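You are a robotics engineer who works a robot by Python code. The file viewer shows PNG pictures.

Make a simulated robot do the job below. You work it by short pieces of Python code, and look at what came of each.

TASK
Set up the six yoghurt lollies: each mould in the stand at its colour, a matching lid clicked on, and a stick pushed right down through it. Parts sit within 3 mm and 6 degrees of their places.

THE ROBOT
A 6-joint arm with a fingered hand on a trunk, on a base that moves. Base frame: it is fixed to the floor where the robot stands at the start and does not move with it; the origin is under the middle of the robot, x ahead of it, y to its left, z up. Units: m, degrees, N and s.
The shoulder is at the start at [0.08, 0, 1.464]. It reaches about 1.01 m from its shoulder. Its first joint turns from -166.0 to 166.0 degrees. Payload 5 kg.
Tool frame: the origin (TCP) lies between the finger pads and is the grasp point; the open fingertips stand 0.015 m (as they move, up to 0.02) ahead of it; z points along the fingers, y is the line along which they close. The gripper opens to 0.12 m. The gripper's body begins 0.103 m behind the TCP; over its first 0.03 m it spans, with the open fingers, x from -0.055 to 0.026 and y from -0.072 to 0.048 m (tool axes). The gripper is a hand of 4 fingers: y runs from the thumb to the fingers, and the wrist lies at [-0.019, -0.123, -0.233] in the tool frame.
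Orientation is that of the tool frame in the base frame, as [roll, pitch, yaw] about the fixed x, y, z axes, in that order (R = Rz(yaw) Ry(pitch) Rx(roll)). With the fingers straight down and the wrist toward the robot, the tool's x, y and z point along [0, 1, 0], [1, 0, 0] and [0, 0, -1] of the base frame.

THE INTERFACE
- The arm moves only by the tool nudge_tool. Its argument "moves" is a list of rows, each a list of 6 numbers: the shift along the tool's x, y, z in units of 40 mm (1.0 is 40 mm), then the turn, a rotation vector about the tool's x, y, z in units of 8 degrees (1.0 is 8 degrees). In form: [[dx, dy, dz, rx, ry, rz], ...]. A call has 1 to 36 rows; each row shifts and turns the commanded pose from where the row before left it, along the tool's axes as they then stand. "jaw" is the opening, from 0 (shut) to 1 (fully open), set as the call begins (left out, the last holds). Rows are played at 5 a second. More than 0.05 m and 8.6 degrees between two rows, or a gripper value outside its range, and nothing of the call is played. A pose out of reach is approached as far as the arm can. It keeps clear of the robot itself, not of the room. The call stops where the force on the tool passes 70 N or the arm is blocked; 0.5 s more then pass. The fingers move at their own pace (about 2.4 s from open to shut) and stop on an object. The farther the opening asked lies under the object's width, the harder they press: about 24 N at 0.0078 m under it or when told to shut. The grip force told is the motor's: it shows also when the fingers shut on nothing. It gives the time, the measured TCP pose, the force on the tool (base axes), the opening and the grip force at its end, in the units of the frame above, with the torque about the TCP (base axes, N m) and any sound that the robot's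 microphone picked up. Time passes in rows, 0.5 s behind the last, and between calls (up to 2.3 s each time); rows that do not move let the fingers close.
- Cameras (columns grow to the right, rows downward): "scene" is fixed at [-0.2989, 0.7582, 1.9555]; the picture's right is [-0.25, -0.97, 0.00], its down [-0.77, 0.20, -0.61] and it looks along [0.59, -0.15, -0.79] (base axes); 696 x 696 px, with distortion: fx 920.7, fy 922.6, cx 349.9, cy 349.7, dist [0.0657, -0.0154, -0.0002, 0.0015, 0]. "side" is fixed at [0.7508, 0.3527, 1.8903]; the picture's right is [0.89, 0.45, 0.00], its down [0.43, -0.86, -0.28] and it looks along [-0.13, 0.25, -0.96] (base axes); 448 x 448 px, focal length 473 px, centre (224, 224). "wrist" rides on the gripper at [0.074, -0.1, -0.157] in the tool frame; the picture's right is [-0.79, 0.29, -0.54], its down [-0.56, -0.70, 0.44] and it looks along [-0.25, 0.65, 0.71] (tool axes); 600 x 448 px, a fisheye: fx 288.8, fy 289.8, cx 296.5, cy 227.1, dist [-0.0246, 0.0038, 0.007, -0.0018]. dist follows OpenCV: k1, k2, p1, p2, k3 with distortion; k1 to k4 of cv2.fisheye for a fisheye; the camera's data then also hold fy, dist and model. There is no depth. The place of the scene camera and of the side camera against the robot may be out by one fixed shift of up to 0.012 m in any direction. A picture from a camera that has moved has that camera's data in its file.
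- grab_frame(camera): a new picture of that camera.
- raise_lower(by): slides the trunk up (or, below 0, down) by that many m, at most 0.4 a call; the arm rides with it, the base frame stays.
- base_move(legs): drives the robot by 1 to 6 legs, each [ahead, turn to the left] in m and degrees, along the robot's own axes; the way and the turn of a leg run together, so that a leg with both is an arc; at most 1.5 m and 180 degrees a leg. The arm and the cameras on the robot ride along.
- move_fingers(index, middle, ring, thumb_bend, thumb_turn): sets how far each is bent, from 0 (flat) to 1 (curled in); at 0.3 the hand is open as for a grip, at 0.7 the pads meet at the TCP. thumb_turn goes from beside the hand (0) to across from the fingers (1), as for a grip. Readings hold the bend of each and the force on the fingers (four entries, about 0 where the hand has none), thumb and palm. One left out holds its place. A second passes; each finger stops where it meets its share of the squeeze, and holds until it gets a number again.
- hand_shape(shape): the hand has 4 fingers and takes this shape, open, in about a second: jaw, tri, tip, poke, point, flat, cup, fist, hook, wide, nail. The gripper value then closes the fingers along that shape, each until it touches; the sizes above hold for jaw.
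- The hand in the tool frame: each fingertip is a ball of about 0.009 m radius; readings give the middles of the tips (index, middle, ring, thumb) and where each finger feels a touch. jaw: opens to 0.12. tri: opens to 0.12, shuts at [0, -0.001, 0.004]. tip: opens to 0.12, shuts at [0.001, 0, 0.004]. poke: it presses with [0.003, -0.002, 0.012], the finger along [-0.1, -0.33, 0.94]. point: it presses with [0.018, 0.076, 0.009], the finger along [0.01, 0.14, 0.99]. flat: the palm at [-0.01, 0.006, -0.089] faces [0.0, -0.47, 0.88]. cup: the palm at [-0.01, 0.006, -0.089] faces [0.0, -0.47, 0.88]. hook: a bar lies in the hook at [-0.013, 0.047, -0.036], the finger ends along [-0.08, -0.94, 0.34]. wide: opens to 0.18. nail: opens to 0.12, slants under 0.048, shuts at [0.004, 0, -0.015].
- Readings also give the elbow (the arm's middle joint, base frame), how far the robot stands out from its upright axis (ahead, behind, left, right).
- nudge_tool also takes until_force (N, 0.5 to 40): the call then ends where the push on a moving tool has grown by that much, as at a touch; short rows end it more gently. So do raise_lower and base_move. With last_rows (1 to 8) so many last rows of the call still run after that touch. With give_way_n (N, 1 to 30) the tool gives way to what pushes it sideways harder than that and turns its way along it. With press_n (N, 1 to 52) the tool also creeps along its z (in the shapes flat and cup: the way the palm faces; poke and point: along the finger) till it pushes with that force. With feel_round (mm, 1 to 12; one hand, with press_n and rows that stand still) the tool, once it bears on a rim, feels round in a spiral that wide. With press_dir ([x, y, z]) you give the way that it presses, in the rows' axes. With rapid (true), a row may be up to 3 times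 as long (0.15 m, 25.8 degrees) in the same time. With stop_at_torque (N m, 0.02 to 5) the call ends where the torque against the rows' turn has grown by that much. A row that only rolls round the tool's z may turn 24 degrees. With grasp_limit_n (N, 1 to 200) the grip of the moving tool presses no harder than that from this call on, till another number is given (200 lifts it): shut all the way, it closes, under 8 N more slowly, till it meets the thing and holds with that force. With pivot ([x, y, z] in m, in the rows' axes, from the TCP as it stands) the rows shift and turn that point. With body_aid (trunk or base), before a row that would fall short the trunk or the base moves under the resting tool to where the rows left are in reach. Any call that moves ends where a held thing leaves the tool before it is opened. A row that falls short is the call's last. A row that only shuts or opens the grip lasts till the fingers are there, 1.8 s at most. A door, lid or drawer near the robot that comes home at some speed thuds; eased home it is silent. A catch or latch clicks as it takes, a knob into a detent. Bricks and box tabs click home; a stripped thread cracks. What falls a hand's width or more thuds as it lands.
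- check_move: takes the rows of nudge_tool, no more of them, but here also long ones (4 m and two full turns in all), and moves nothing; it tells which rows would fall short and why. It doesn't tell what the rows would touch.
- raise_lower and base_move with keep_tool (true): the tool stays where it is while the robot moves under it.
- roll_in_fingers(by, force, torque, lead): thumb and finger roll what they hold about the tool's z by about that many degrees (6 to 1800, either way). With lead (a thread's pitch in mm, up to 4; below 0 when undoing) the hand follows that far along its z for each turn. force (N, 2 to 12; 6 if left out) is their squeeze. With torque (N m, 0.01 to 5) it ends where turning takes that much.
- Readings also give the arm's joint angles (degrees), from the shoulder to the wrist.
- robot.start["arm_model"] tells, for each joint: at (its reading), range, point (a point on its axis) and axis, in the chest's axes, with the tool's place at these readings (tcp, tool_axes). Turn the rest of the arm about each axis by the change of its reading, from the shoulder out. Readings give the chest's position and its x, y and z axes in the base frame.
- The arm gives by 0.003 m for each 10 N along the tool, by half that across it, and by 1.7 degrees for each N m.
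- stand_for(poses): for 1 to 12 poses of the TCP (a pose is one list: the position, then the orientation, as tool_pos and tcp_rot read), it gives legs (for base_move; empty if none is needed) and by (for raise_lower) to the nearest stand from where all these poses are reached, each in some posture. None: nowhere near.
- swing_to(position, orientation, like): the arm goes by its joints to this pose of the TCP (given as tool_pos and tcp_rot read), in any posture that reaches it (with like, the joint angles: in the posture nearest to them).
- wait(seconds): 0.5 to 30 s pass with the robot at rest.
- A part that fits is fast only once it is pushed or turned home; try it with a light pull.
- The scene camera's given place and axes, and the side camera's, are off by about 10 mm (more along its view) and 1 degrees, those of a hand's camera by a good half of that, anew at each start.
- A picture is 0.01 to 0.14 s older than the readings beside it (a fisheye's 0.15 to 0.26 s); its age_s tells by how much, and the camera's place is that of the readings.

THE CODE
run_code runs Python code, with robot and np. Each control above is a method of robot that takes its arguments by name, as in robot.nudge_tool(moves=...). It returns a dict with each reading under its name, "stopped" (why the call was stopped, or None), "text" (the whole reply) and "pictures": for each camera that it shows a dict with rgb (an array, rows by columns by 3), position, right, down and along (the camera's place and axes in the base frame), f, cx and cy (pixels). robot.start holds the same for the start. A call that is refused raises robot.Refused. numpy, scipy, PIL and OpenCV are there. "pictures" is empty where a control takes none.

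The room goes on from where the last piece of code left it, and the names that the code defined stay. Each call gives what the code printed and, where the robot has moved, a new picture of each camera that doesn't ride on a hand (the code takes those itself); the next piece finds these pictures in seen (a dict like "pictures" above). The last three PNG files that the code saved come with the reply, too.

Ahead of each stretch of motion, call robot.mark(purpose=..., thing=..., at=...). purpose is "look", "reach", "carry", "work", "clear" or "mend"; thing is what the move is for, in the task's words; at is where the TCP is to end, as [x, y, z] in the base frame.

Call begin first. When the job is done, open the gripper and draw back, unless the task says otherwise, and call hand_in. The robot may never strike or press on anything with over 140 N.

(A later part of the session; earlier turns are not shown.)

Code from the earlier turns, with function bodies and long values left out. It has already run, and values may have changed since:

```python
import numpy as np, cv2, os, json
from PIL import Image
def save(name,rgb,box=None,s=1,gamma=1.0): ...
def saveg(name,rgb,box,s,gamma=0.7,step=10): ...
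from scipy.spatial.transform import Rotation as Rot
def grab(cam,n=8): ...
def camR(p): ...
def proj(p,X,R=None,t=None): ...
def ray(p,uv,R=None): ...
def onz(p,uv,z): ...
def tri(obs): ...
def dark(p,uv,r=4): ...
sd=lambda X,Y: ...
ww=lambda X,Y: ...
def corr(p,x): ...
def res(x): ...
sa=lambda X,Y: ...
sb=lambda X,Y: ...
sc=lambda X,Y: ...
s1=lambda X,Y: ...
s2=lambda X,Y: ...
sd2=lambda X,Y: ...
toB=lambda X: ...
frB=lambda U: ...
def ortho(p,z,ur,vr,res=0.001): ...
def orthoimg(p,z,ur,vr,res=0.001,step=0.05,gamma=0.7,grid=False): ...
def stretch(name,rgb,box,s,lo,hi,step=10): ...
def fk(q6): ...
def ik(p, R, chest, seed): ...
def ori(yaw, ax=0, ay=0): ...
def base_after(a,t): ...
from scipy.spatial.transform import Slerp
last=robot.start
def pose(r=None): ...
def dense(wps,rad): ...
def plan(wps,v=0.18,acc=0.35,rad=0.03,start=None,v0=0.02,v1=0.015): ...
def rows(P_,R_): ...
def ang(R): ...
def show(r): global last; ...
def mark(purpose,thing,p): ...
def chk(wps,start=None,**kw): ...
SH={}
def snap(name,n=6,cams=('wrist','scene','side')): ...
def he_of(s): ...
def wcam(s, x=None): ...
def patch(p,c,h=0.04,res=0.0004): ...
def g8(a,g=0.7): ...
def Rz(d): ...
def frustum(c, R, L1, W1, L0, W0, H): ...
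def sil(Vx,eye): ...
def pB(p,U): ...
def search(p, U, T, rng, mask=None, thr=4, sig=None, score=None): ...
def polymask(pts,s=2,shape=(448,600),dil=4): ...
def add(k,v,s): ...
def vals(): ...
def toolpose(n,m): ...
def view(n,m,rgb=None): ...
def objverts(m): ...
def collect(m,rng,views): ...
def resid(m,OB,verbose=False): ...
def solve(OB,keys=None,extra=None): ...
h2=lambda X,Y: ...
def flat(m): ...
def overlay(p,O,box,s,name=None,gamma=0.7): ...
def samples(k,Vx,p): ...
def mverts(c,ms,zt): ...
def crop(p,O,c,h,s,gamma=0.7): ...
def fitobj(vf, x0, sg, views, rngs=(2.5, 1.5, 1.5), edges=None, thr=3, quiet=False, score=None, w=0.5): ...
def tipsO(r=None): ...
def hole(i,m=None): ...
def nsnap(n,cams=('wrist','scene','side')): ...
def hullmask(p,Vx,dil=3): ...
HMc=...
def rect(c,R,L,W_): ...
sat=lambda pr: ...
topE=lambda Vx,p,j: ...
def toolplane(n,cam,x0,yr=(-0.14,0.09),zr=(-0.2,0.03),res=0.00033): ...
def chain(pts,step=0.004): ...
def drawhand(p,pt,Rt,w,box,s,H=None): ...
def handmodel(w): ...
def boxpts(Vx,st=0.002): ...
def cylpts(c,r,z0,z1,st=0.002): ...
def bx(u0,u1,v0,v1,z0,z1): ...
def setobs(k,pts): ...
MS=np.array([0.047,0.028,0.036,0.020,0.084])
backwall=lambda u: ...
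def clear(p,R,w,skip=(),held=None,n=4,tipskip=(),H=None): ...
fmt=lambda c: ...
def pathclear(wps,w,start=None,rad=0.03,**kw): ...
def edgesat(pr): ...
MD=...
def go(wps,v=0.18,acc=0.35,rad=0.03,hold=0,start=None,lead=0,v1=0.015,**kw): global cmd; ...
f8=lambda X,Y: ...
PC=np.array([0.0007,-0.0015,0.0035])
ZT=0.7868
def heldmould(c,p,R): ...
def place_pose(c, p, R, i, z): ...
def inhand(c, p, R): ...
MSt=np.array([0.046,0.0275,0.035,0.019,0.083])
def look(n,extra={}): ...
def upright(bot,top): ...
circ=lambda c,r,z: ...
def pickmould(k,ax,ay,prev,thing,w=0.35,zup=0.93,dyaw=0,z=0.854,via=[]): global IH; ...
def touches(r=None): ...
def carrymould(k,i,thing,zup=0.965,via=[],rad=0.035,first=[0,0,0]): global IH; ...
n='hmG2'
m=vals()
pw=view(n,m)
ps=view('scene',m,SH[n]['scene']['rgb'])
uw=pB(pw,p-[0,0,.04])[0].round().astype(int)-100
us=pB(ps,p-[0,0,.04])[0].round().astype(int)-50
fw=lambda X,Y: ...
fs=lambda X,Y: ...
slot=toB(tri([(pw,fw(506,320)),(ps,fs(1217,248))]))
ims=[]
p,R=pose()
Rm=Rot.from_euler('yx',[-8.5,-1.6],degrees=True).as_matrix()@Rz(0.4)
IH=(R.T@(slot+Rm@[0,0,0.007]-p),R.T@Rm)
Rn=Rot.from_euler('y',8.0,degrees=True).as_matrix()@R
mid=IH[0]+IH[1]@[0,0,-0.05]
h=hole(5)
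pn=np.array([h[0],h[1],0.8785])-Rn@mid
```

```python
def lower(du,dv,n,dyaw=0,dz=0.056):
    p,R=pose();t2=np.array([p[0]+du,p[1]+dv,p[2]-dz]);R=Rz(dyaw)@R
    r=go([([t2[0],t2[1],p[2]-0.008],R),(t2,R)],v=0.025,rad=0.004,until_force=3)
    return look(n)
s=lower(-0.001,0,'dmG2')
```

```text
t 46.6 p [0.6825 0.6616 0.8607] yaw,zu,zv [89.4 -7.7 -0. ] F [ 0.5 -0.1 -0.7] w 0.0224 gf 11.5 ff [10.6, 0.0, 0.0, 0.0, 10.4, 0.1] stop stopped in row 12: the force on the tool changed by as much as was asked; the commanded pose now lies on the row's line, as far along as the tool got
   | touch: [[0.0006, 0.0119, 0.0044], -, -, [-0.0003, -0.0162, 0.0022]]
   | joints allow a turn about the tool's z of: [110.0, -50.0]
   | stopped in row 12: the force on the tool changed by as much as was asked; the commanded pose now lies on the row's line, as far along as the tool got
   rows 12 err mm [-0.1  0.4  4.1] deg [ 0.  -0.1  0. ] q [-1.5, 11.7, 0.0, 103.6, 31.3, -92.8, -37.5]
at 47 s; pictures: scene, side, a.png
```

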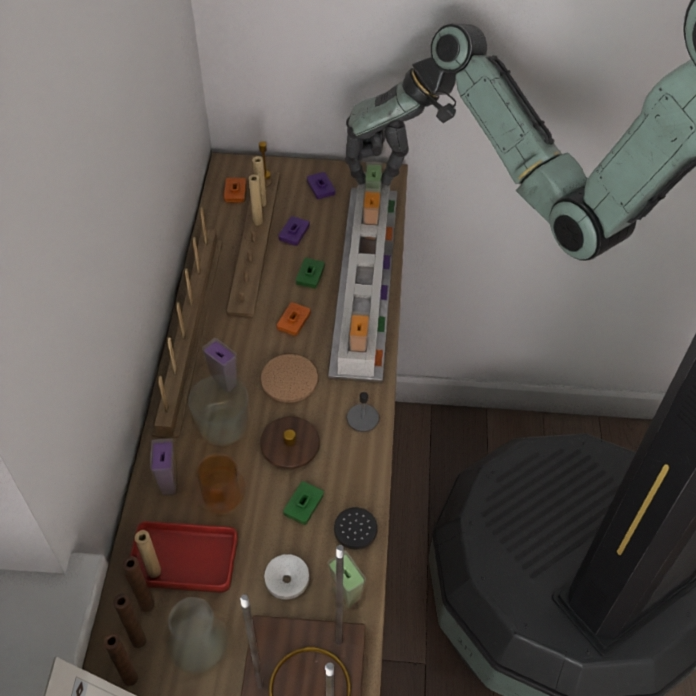

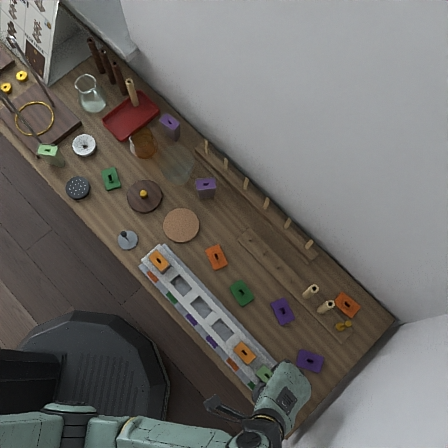

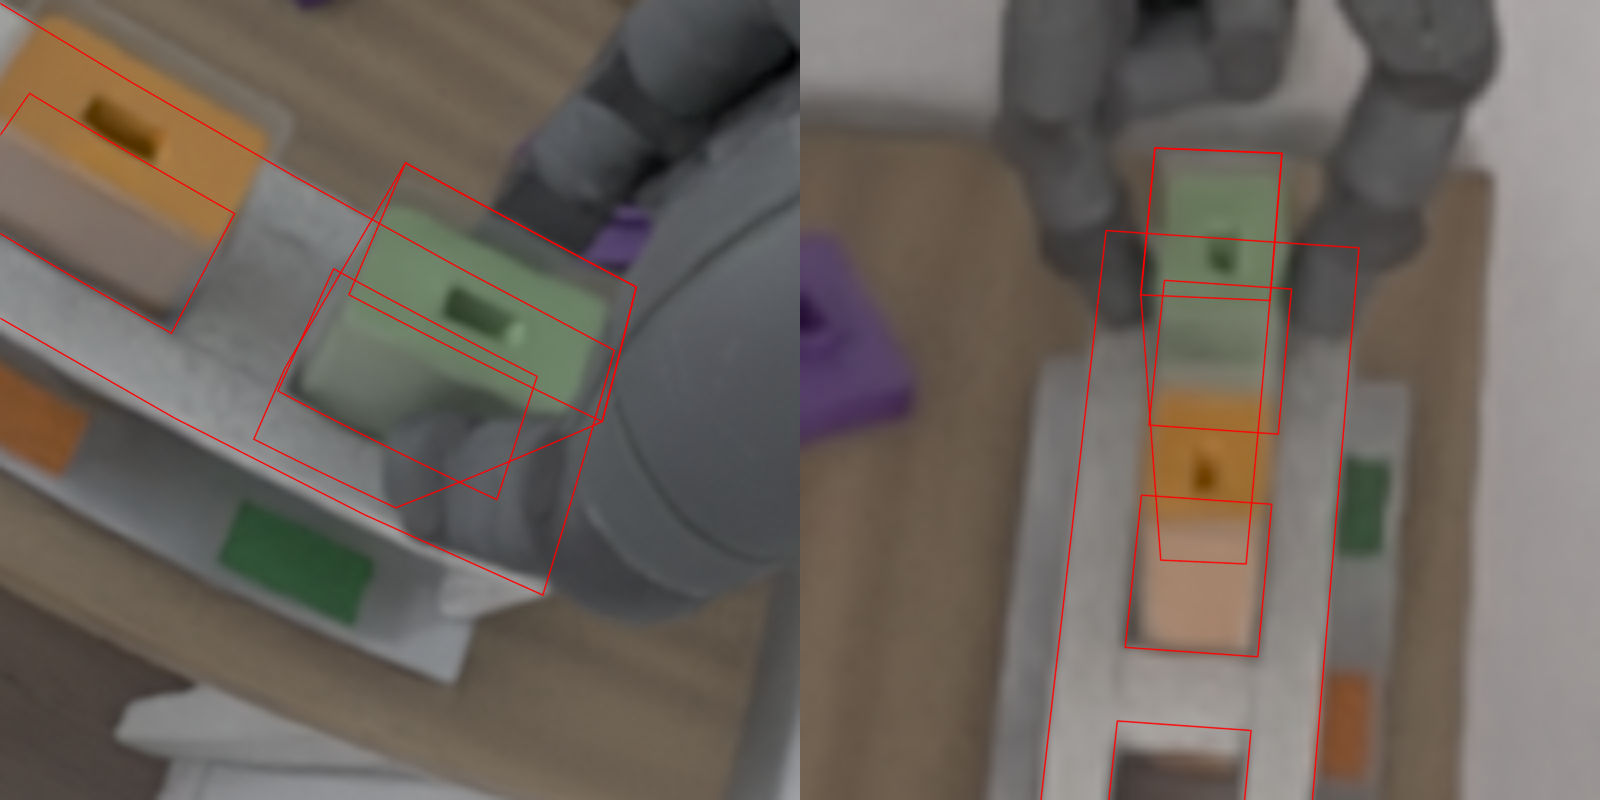

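```python
def lagged(P_,R_,tau=0.25):
    t=np.arange(len(P_))*0.2;tt=np.arange(0,t[-1]+0.9,0.02);tc=np.minimum(tt,t[-1])
    Pc=np.c_[[np.interp(tc,t,P_[:,i]) for i in range(3)]].T;Rc=Slerp(t,Rot.from_matrix(R_))(tc)
    p=Pc[0].copy();R=Rc[0];op=[];oR=[];k=1-np.exp(-0.02/tau)
    for i in range(len(tt)):
        p=p+k*(Pc[i]-p);R=Rot.from_rotvec(k*(Rc[i]*R.inv()).as_rotvec())*R;op.append(p);oR.append(R.as_matrix())
    return np.array(op),np.array(oR)
def pathclear(wps,w,start=None,rad=0.03,v=0.18,acc=0.3,H=None,nshow=6,**kw):
    P_,R_=plan(wps,v,acc,rad,start);best={};H=handmodel(w) if H is None else H
    for tau in(0.25,0.02):
        pp,RR=lagged(P_,R_,tau)
        for p_,R1 in list(zip(pp,RR))[::3]:
            for d,a,b in clear(p_,R1,w,n=6,H=H,**kw):
                if d<best.get(b,(9,))[0]: best[b]=(d,a,b)
    b=sorted(best.values());print('rows',len(P_)-1,'path clearance:',fmt(b[:nshow]));return b[0][0]
p0,R0_=SH['gmG2']['pose'];p1,R1_=SH['hmG2']['pose']
pathclear([([p0[0],p0[1],0.965],R0_),([p1[0],p1[1],0.965],R1_),(p1,R1_)],0.025,start=(p0,R0_),rad=0.035,acc=0.35,skip=['mG2'],held=heldmould(MD['mG2'],p0,R0_))
def plan(wps,v=0.18,acc=0.3,rad=0.03,start=None,v0=0.02,v1=0.012,alat=0.22):
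    st=pose() if start is None else start
    pp,RR=dense([st]+list(wps),rad)
    dp=np.diff(pp,axis=0);dl=np.linalg.norm(dp,axis=1);keep=np.r_[True,(dl>1e-7)|((RR[:-1].inv()*RR[1:]).magnitude()>1e-6)];pp=pp[keep];RR=RR[keep]
    dp=np.diff(pp,axis=0);dl=np.linalg.norm(dp,axis=1)+1e-9
    ds=np.maximum(dl,np.degrees((RR[:-1].inv()*RR[1:]).magnitude())*0.18/39)+1e-9
    T=dp/ds[:,None];kap=np.r_[0,np.linalg.norm(np.diff(T,axis=0),axis=1)/((ds[1:]+ds[:-1])/2),0]
    vv=np.minimum(v,np.maximum(0.03,np.sqrt(alat/(kap+1e-6))));vv[0]=min(v0,v);vv[-1]=min(v1,v)
    for i in range(1,len(vv)): vv[i]=min(vv[i],np.sqrt(vv[i-1]**2+2*acc*ds[i-1]))
    for i in range(len(vv)-2,-1,-1): vv[i]=min(vv[i],np.sqrt(vv[i+1]**2+2*acc*ds[i]))
    t=np.r_[0,np.cumsum(ds/((vv[1:]+vv[:-1])/2))];N=max(1,int(np.ceil(t[-1]/0.2)))
    tt=np.linspace(0,t[-1],N+1);tt[-1]=t[-1]
    return np.c_[[np.interp(tt,t,pp[:,i]) for i in range(3)]].T,Slerp(t,RR)(tt).as_matrix()
pathclear([([p0[0],p0[1],0.975],R0_),([p1[0],p1[1],0.975],R1_),(p1,R1_)],0.025,start=(p0,R0_),rad=0.035,skip=['mG2'],held=heldmould(MD['mG2'],p0,R0_))
setobs('mG2',boxpts(mverts([*hole(5)[:2],0],MS,ZT+0.008)))
c=MD['mP2']
for ax,ay,dy in((0,0,0),(0,5,0),(3,5,0),(0,10,0),(0,5,-5)):
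    Rg=ori(c[2]+90+dy,ax,ay);g=np.array([c[0],c[1],0.854])-Rg@PC
    print(ax,ay,dy,fmt([x_ for x_ in clear(g,Rg,0.040,tipskip=['mP2'],n=12) if x_[2]!='mP2'][:4]))
```

```text
rows 17 path clearance: held/stand 8 held/mO2 9 index/stick3 24 held/board 25 ring/stick4 27 held/mP2 41
rows 21 path clearance: held/stand 8 held/mO2 21 index/stick3 24 held/board 25 ring/stick4 27 held/mP2 41
0 0 0 ring/stick2 9 index/glass 10 itip/glass 10 mid/stick2 28
0 5 0 index/glass 8 itip/glass 8 ring/stick2 14 mid/stick2 32
3 5 0 index/glass 9 itip/glass 9 ring/stick2 16 mid/stick2 33
0 10 0 index/glass 6 itip/glass 7 ring/stick2 18 mid/glass 31
0 5 -5 index/glass 11 itip/glass 11 ring/stick2 13 mid/stick2 30
at 47 s; pictures: none, as the robot has not moved
```

```python
def pickmould(k,ax,ay,prev,thing,w=0.34,zup=0.935,dyaw=0,z=0.854,via=[],minc=0.004):
    global IH
    c=MD[k];Rg=ori(c[2]+90+dyaw,ax,ay);g=np.array([c[0],c[1],z])-Rg@PC;p,R=pose()
    wps=[([p[0],p[1],zup],R)]+via+[([g[0],g[1],zup],Rg),(g,Rg)]
    if pathclear(wps,w*0.12,tipskip=[k,prev],rad=0.035)<minc: print('too tight');return
    mark('reach',thing,g)
    r=go(wps,jaw=w,lead=1,rad=0.035,acc=0.3);p,R=pose()
    if r['stopped'] is None and max(r['finger forces'])<1 and np.linalg.norm((p-g)[:2])<0.0028:
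        r=show(robot.nudge_tool(moves=[[0]*6],jaw=0,grasp_limit_n=18));print(r['fingertips'])
    p,R=pose();IH=inhand(c,p,R);look('g'+k)
pickmould('mP2',2,4,'mG2','purple mould',dyaw=-2)
```

```text
rows 24 path clearance: mid/mG2 8 itip/stand 9 index/glass 10 thumb/mP2 14 ring/stick2 14 wrist/endwall 28
t 53.1 p [0.2735 0.859  0.8587] yaw,zu,zv [140.5   0.9   4.4] F [-0.2  0.6 -0.5] w 0.0392 gf 0.0 ff [0.0, 0.1, 0.1, 0.1, 0.0, 0.0] stop None
   | joints allow a turn about the tool's z of: [170.0, -80.0]
   rows 25 err mm [0.5 0.6 1.1] deg [-0.09 -0.    0.1 ] q [-52.3, 24.0, 0.0, 85.2, 26.2, -79.5, -47.4]
t 54.6 p [0.2731 0.8592 0.8586] yaw,zu,zv [140.4   1.    4.5] F [-0.1 -1.2 -0.1] w 0.0212 gf 17.8 ff [18.1, 0.0, 0.1, 0.0, 18.2, 0.0] stop None
   | mean force: [-0.2, 0.28, 0.34]
   | touch: [[0.0015, 0.0108, 0.0059], -, -, [0.0009, -0.0156, 0.0028]]
   | joints allow a turn about the tool's z of: [170.0, -80.0]
[[0.0023, 0.0169, 0.0051], [-0.0116, -0.0038, -0.0629], [-0.0323, -0.0085, -0.0715], [-0.0004, -0.0225, 0.0028]]
at 55 s; pictures: scene, side, a.png
```

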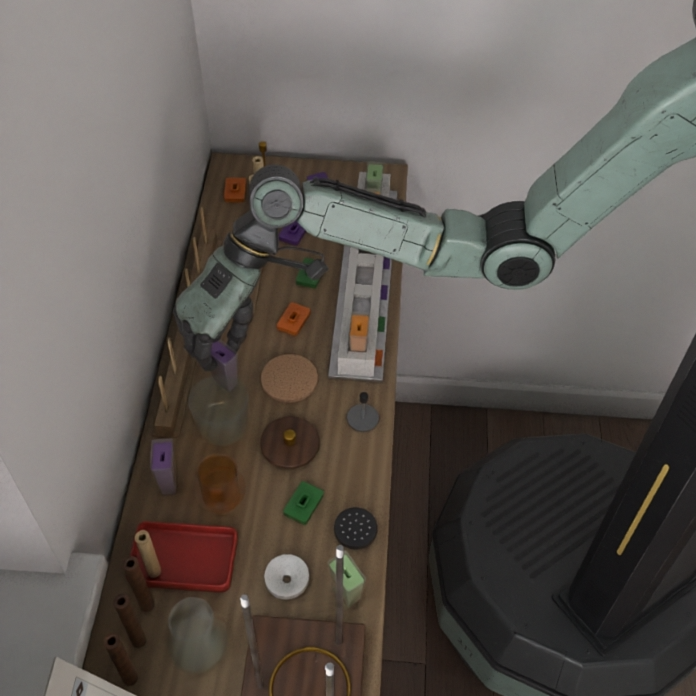

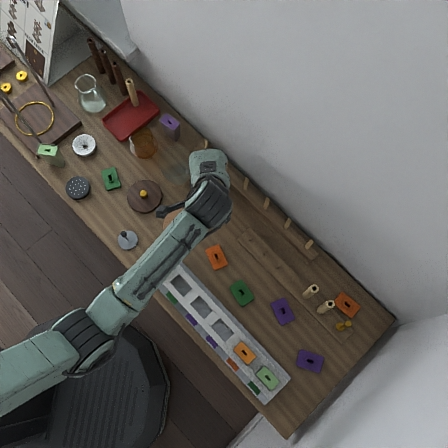

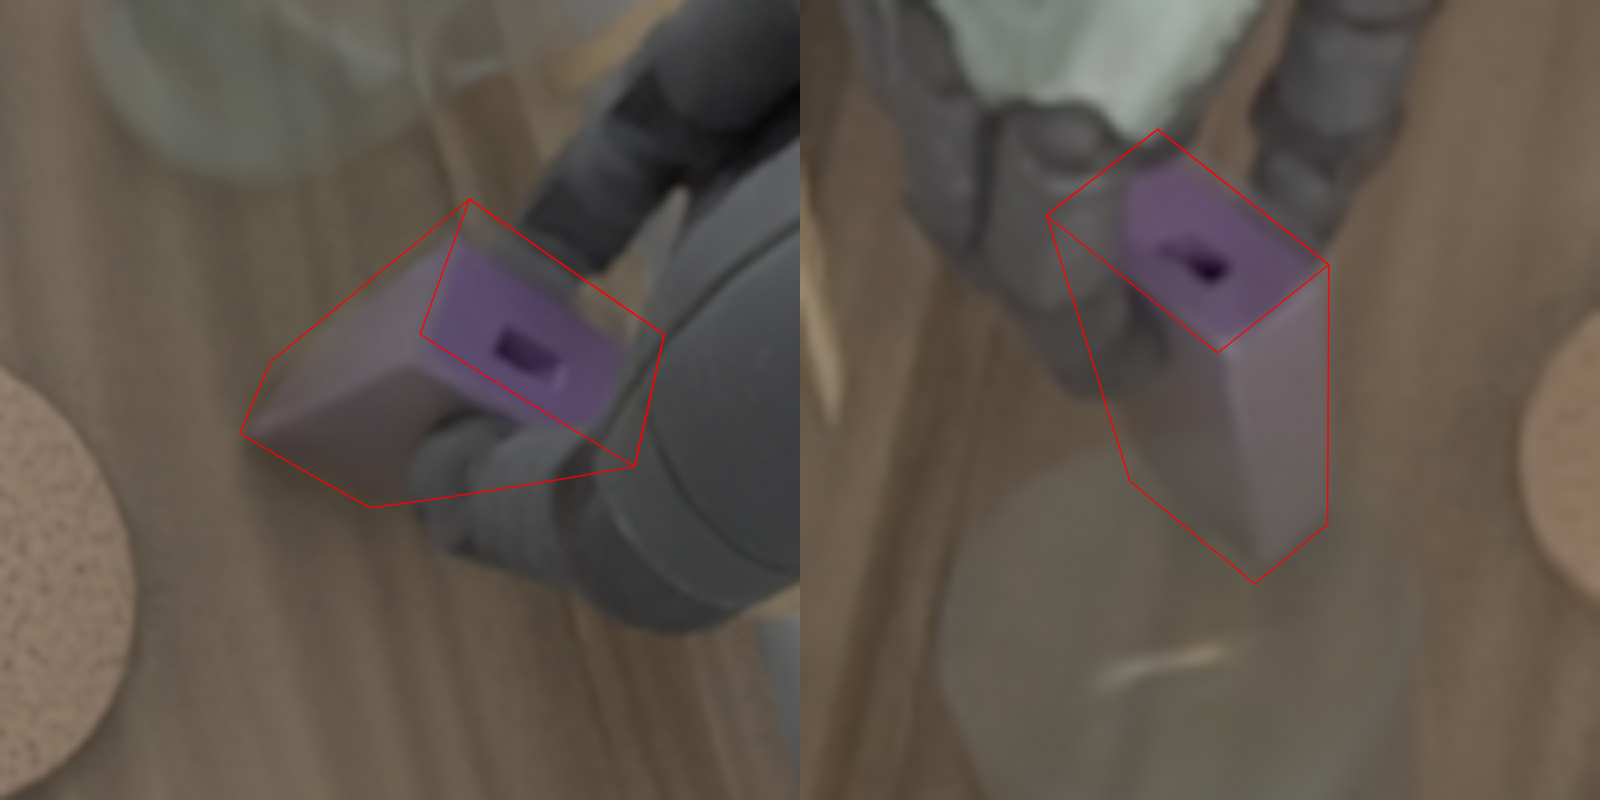

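```python
carrymould('mP2',3,'purple mould',zup=0.97)
```

```text
rows 22 path clearance: held/stand 9 index/glass 13 ring/stick2 14 held/mO2 24 held/rack 32 palm/backwall 53
t 59.4 p [0.5439 0.6595 0.918 ] yaw,zu,zv [89.4  4.   1.9] F [ 0.9 -1.1 -0.7] w 0.02 gf 18.0 ff [17.1, 0.0, 0.0, 0.1, 17.0, 0.0] stop None
   | touch: [[0.0021, 0.0121, 0.005], -, -, [0.0014, -0.0158, 0.0032]]
   | joints allow a turn about the tool's z of: [90.0, -50.0]
   rows 22 err mm [-0.1 -0.  -0.6] deg [ 0.17  0.11 -0.36] q [-22.7, -0.6, 0.0, 130.1, 13.6, -92.4, -23.1]
at 59 s; pictures: scene, side, a.png
```

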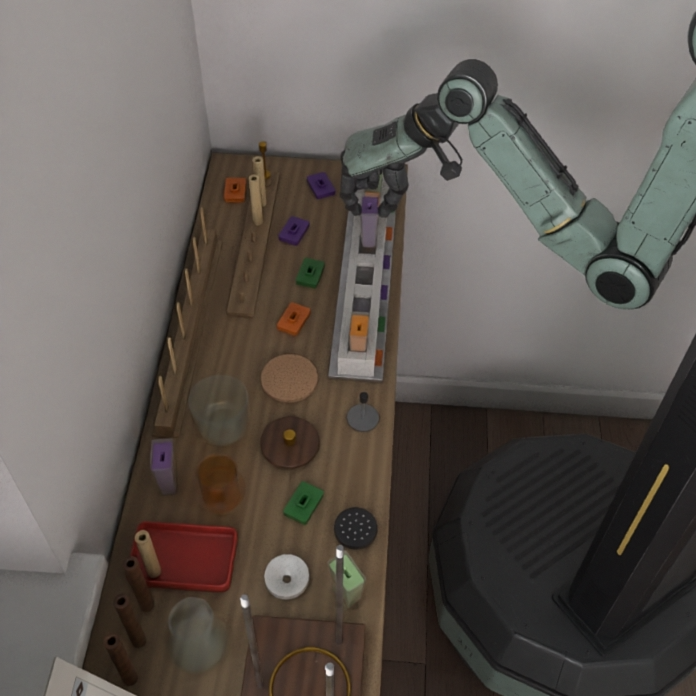

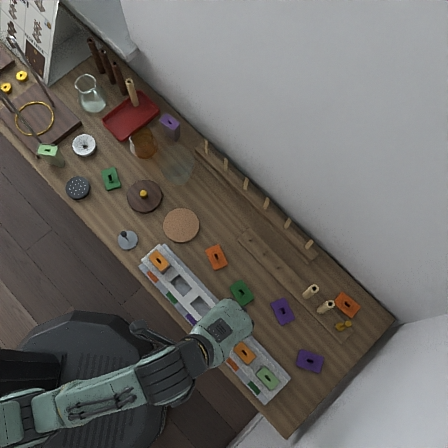

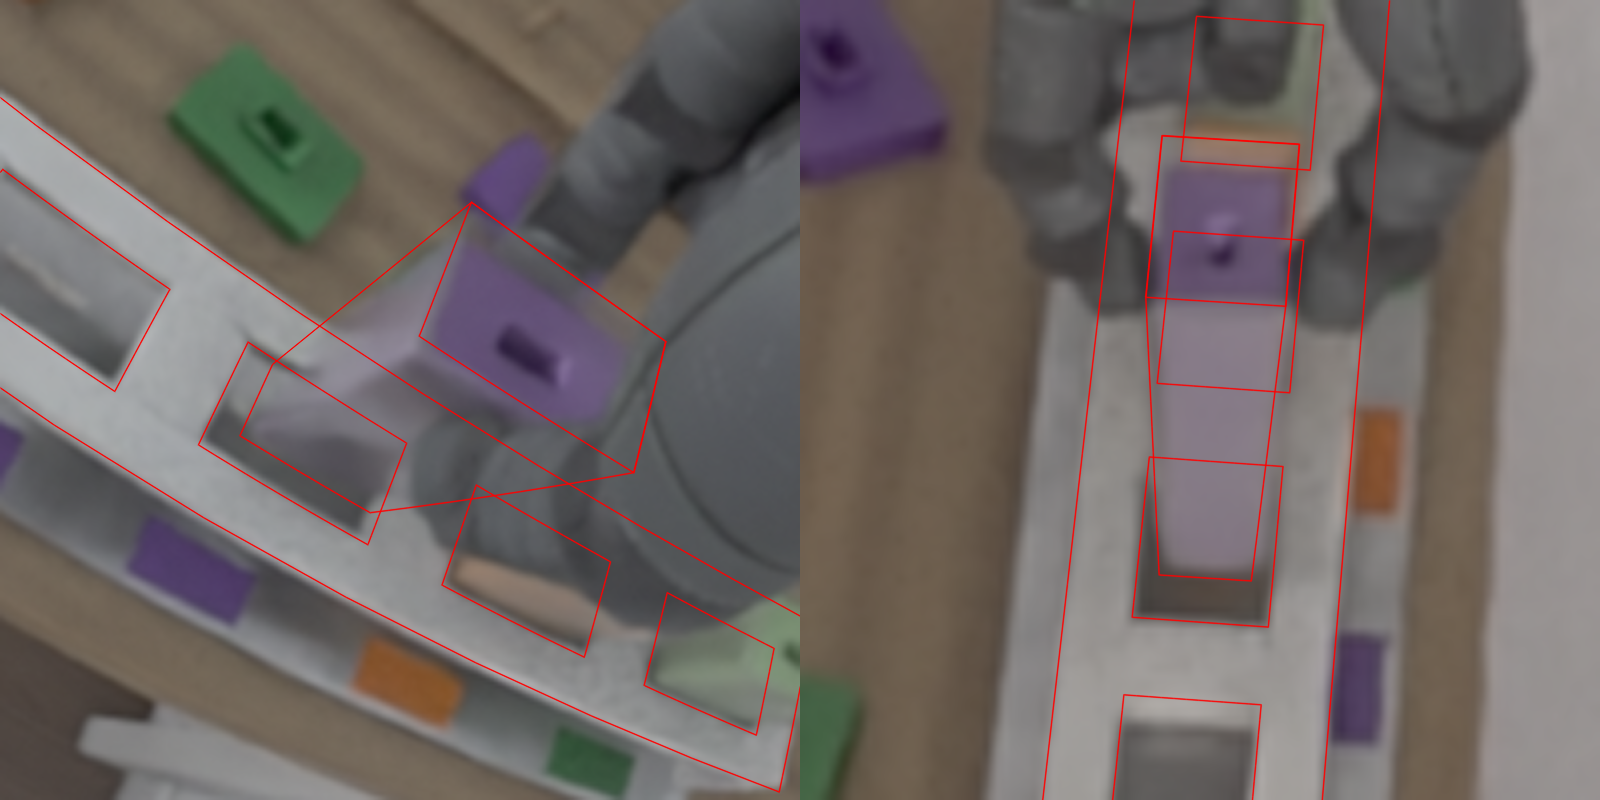

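```python
s=lower(-0.001,0.0004,'dmP2',dz=0.057)
setobs('mP2',boxpts(mverts([*hole(3)[:2],0],MS,ZT+0.008)))
c=MD['mP1']
for ax,ay,dy,z in((0,0,0,.854),(2,0,0,.854),(2,0,0,.857),(3,5,0,.857),(3,-5,0,.857),(3,0,3,.857),(4,0,3,.858)):
    Rg=ori(c[2]+90+dy,ax,ay);g=np.array([c[0],c[1],z])-Rg@PC
    print(ax,ay,dy,z,fmt([x_ for x_ in clear(g,Rg,0.038,tipskip=['mP1'],n=12) if x_[2]!='mP1'][:4]))
```

```text
t 61.4 p [0.5438 0.6611 0.8899] yaw,zu,zv [89.4  4.   1.9] F [-0.3 -0.3 -0.2] w 0.0038 gf 0.0 ff [0.1, 0.1, 0.1, 0.1, 0.0, 0.1] stop stopped in row 8: the held thing left the tool; the commanded pose is now the measured one
   | joints allow a turn about the tool's z of: [90.0, -60.0]
   | heard: thud
   | stopped in row 8: the held thing left the tool; the commanded pose is now the measured one
   rows 12 err mm [ 0.9  1.1 28.9] deg [ 0.  0. -0.] q [-22.8, -2.8, 0.0, 127.0, 13.4, -87.1, -24.2]
0 0 0 0.854 ttip/amber 9 index/backwall 10 palm/backwall 11 thumb/amber 11
2 0 0 0.854 ttip/amber 9 thumb/amber 9 index/backwall 12 palm/backwall 14
2 0 0 0.857 ttip/amber 10 thumb/amber 12 index/backwall 12 palm/backwall 14
3 5 0 0.857 ttip/amber 9 thumb/amber 10 index/backwall 13 palm/backwall 17
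3 -5 0 0.857 ttip/amber 10 thumb/amber 12 index/backwall 12 palm/backwall 14
3 0 3 0.857 ttip/amber 11 thumb/amber 12 index/backwall 13 palm/backwall 14
4 0 3 0.858 ttip/amber 11 thumb/amber 12 index/backwall 14 ring/backwall 16
at 65 s; pictures: scene, side, a.png
```

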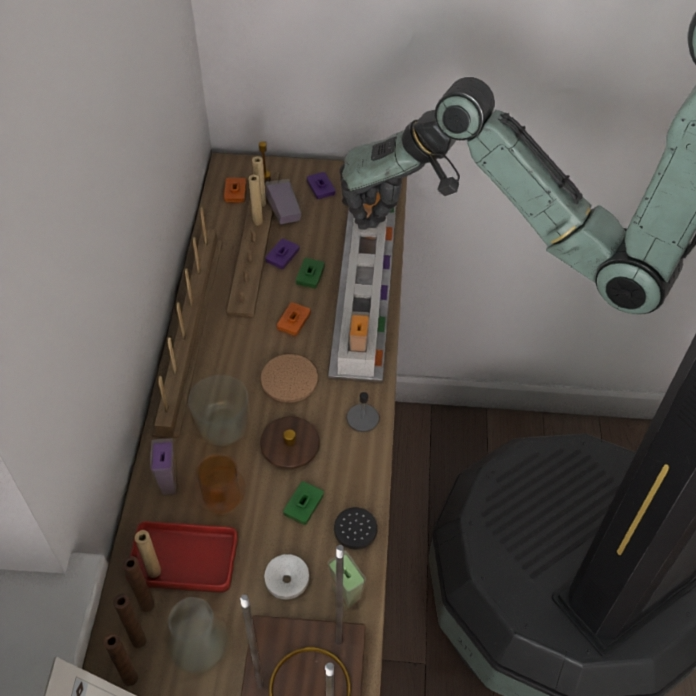

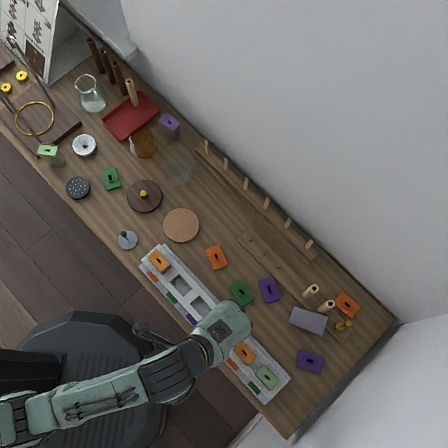

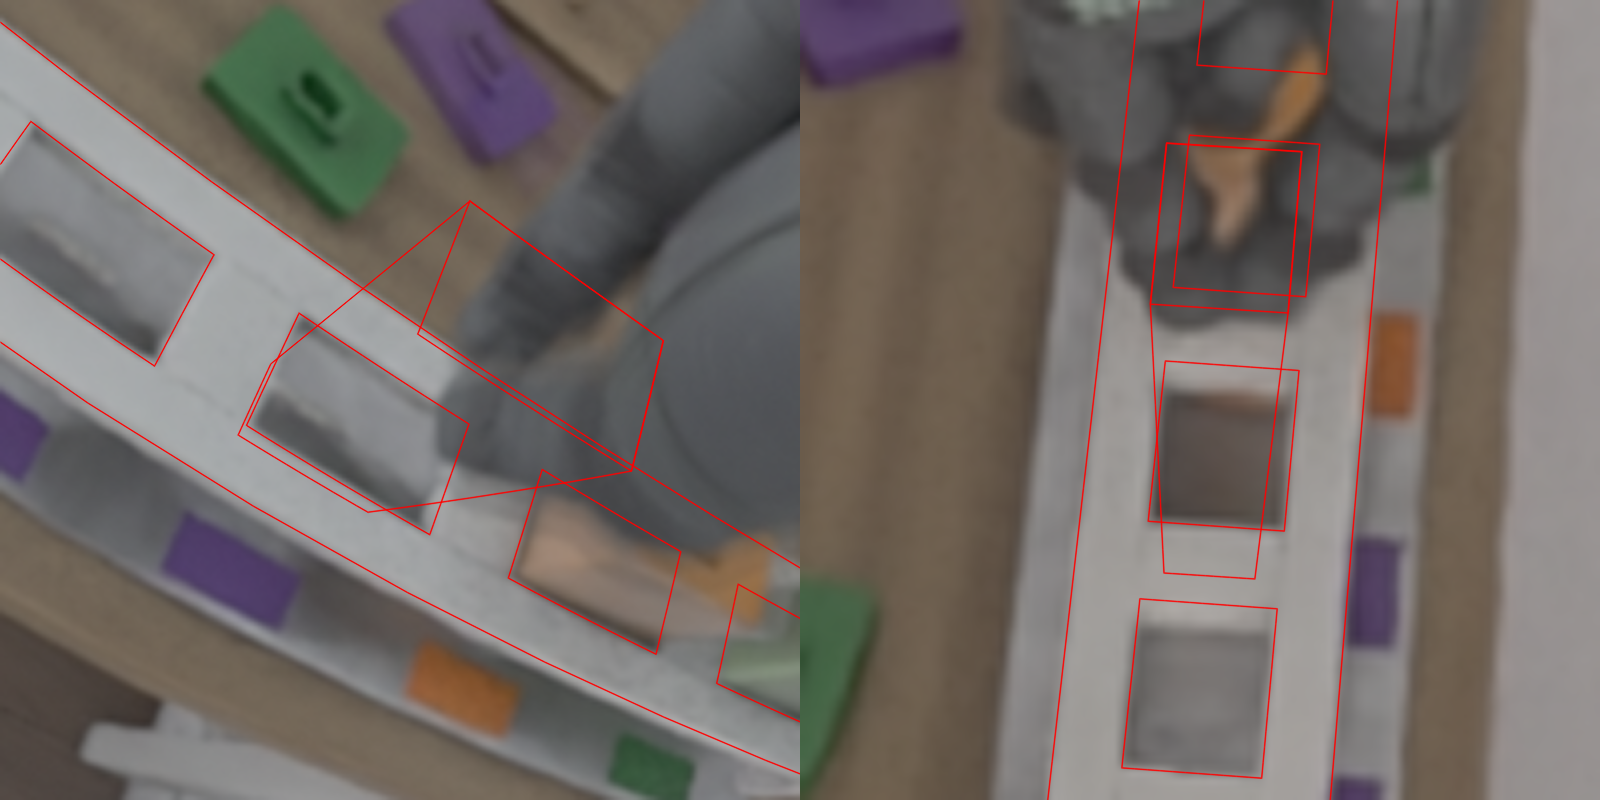

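```python
print(last['text'])
s=nsnap('drop');m=vals()
saveg('a.png',s['scene']['rgb'],(215,130,345,290),7)
saveg('b.png',s['side']['rgb'],(220,255,370,385),8)
save('c.png',s['wrist']['rgb'].clip(0,255).astype(np.uint8),None,2,0.8)
```

```text
t: 61.4
tool_pos: [0.7356, 0.4378, 0.8899]
tcp_rot: [178.1, 4.0, 159.5]
ft_force: [-0.4, -0.2, -0.2]
ft_torque: [-0.03, 0.0, -0.03]
grip_width: 0.0038
grip_force: 0.0
shape: tip
bend: [0.67, 0.93, 0.95, 0.67, 1.0]
finger forces: [0.1, 0.1, 0.1, 0.1, 0.0, 0.1]
fingertips: [[0.003, 0.0097, 0.0049], [-0.0109, -0.0045, -0.0561], [-0.0334, -0.0094, -0.0654], [0.0002, -0.015, 0.0032]]
joint angles: [-22.8, -2.8, 0.0, 127.0, 13.4, -87.1, -24.2]
elbow: [0.4728, 0.1065, 0.9595]
joints allow a turn about the tool's z of: [90.0, -60.0]
trunk travel left (down, up): [-0.648, 0.192]
robot x, y, heading: [0.381, 0.0689, 20.2]
stands out: [0.52, 0.296, 0.338, 0.338]
chest position: [0.3821, 0.0676, 1.3688]
chest axes: [[0.9392, 0.3434, 0.0], [-0.3434, 0.9392, -0.0001], [0.0, 0.0001, 1.0]]
heard: thud
stopped in row 8: the held thing left the tool; the commanded pose is now the measured one
at 71 s; pictures: a.png, b.png, c.png
```

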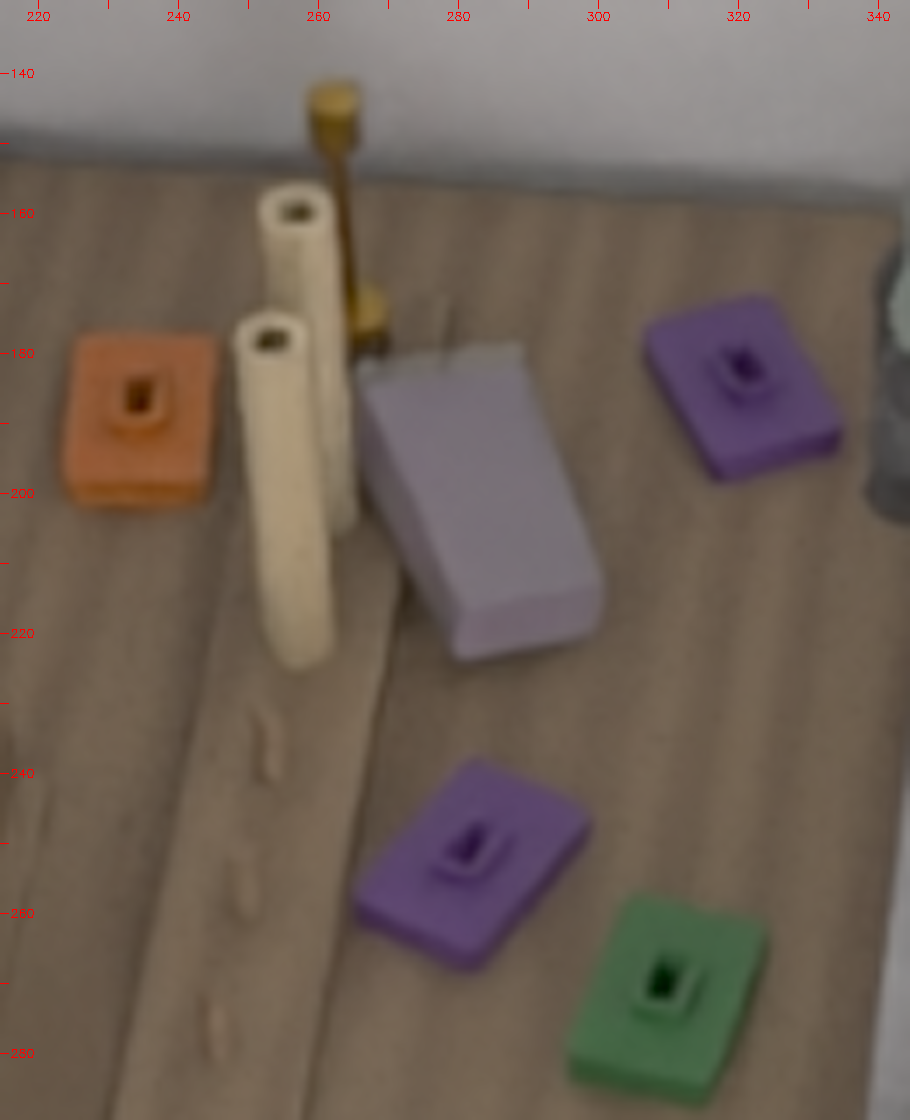

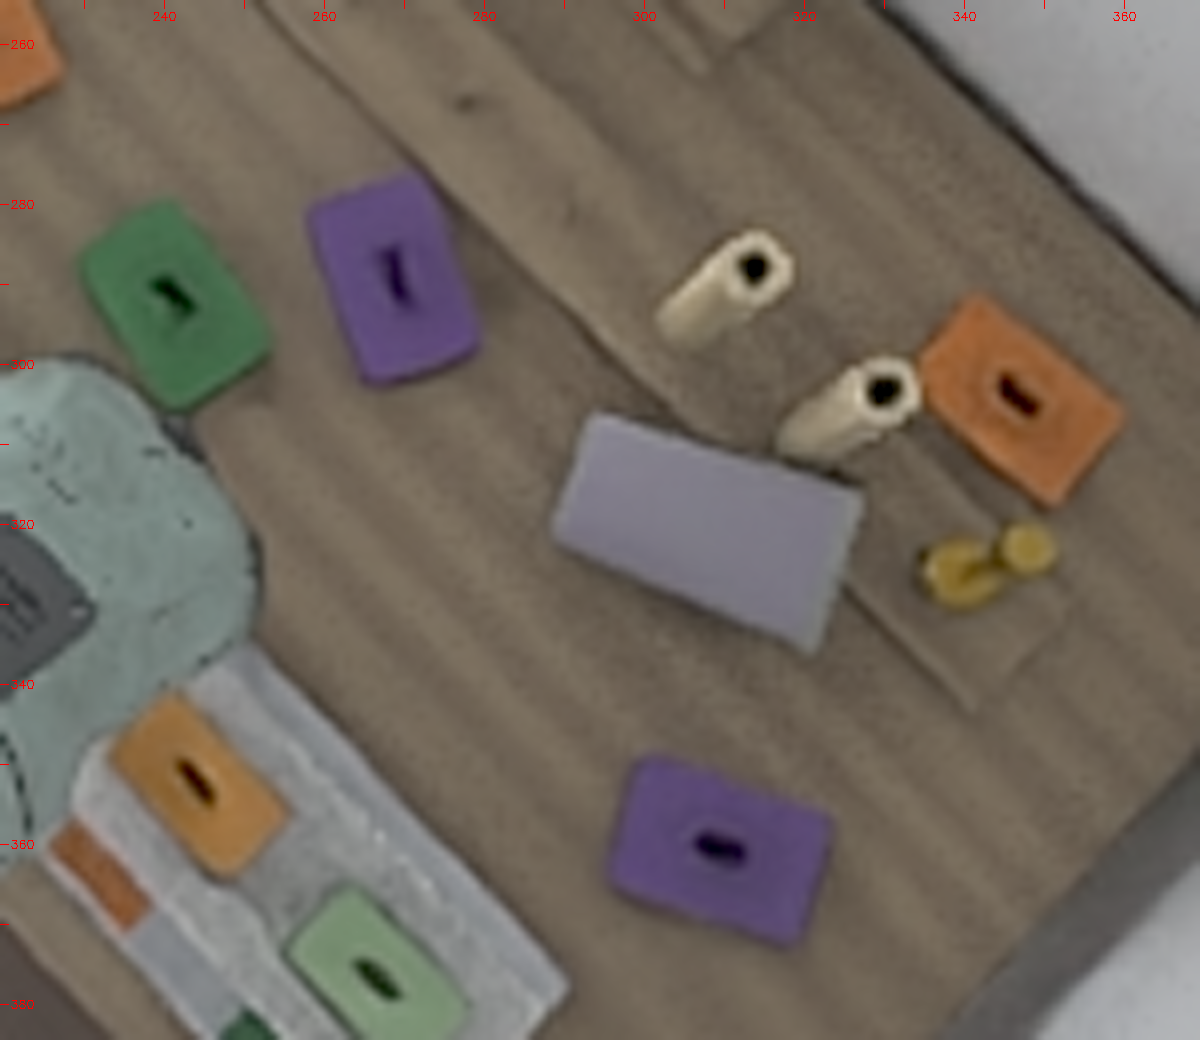

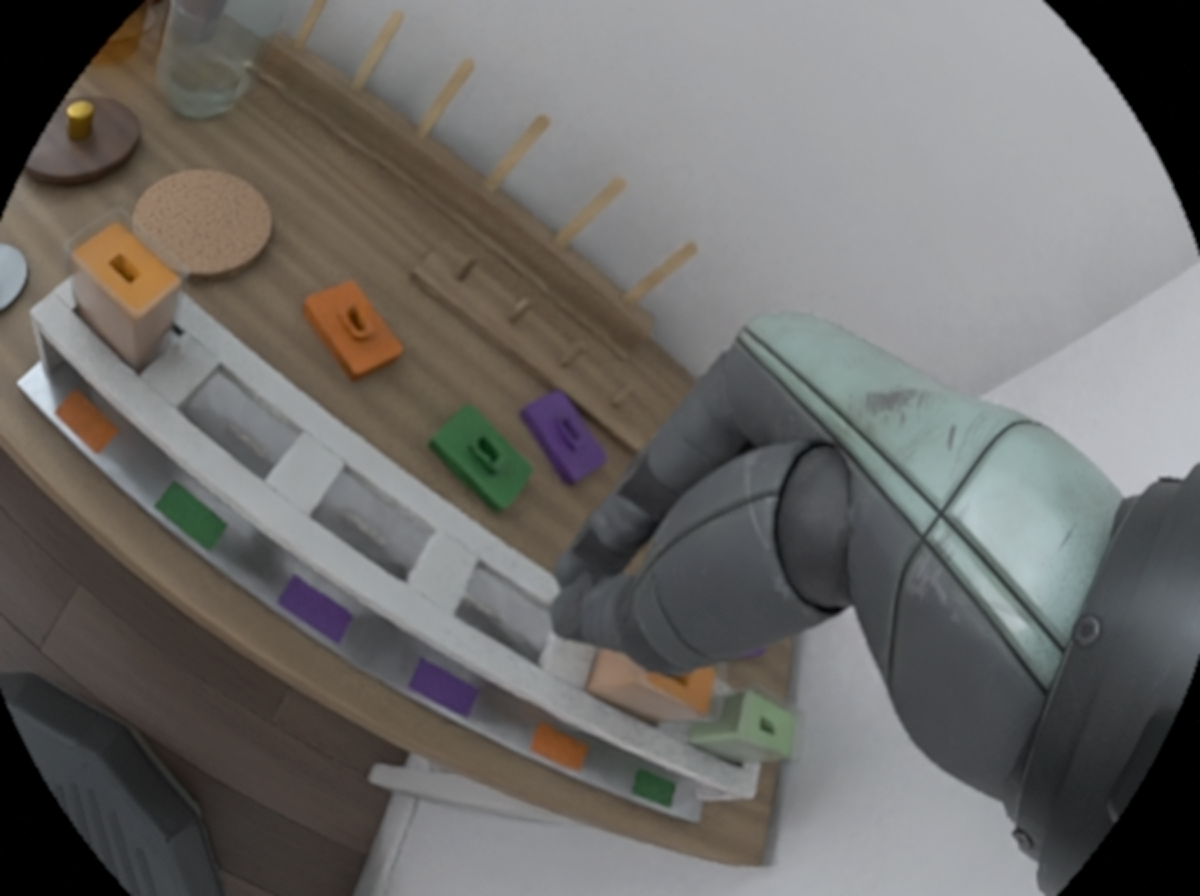

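```python
s2_=snap('drop2',5);print([ (c_,np.abs(s2_[c_]['rgb']-s[c_]['rgb']).mean(2).max().round(1)) for c_ in('scene','side')])
m=vals();ps=view('scene',m,s2_['scene']['rgb']);pd=view('side',m,s2_['side']['rgb']);pw=view('drop',m)
f7=lambda X,Y:(215+X/7-.5,130+Y/7-.5);f8=lambda X,Y:(220+X/8-.5,255+Y/8-.5)
cor=np.array([toB(tri([(ps,f7(*a)),(pd,f8(*b))])) for a,b in(((455,612),(594,412)),((603,580),(552,530)),((524,343),(814,655)),((358,365),(864,492)))]);print(cor.round(4))
axd=(cor[2]+cor[3]-cor[0]-cor[1]);axd/=np.linalg.norm(axd);lx=cor[0]+cor[3]-cor[1]-cor[2];lx-=axd*(lx@axd);lx/=np.linalg.norm(lx)
R00=np.c_[lx,np.cross(axd,lx),axd];print(R00.round(3),np.linalg.norm(cor[2]-cor[3]),np.linalg.norm(cor[0]-cor[1]),np.linalg.norm(cor[2]+cor[3]-cor[0]-cor[1])/2)
up=R00[:,1]*np.sign(R00[2,1]);c00=(cor[2]+cor[3])/2-up*0.0135
R00=Rot.from_rotvec(np.cross(up,axd)*np.radians(3)).as_matrix()@R00
vf=lambda x:[frustum(x[:3],Rot.from_rotvec(x[3:6]).as_matrix()@R00,*x[6:11])]
xl=fitobj(vf,np.r_[c00,0,0,0,MSt],[.003]*3+[.08]*3+[.001]*5,[(ps,None),(pd,None)])
LC,LR=xl[:3],Rot.from_rotvec(xl[3:6]).as_matrix()@R00;print(LC,LR.round(3),vf(xl)[0].round(4))
L,W_,H_=m['lid']
lv=lambda x,z=None:frustum(np.array([x[0],x[1],(ZT+H_) if z is None else z]),Rz(x[2]),L,W_,L,W_,H_)
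c0=toB(onz(pd,f8(395,278),0.80)[0]);xP1=fitobj(lambda x:[lv(x)],[c0[0],c0[1],-28],[.004,.004,8],[(ps,None),(pd,None),(pw,HMc)],rngs=(3,2,1.5))
O={'m':vf(xl)[0],'l':lv(xP1)}
Image.fromarray(np.hstack([crop(ps,O,LC,60,6),crop(pd,O,LC-[.04,0,0],60,6)])).save('a.png')
```

```text
[('scene', np.float32(50.7)), ('side', np.float32(28.5))]
[[0.6155 0.8143 0.812 ]
 [0.6303 0.7805 0.8125]
 [0.7037 0.8082 0.8215]
 [0.6822 0.8482 0.8299]]
[[-0.416 -0.118  0.902]
 [ 0.904 -0.162  0.396]
 [ 0.1    0.98   0.174]] 0.04616418690027322 0.036972208048872184 0.07776073482151086
  fit [ 0.6945  0.8317  0.812  -0.0276 -0.0075  0.0271  0.0443  0.0272  0.0357  0.0185  0.0797] sd [0.0004 0.0003 0.0007 0.0186 0.0167 0.0076 0.0005 0.0009 0.0006 0.0009 0.0005] n 94 med 0.16
[0.69445201 0.83171107 0.81202501] [[-0.441 -0.074  0.894]
 [ 0.894 -0.116  0.432]
 [ 0.072  0.99   0.118]] [[0.7052 0.8135 0.797 ]
 [0.6857 0.8531 0.8001]
 [0.6837 0.8499 0.8271]
 [0.7032 0.8103 0.8239]
 [0.6317 0.7824 0.7922]
 [0.616  0.8143 0.7948]
 [0.6146 0.8122 0.8131]
 [0.6304 0.7803 0.8105]]
  fit [  0.5491   0.8041 -24.9469] sd [0.0002 0.0001 0.5493] n 112 med 0.34
at 72 s; pictures: a.png
```

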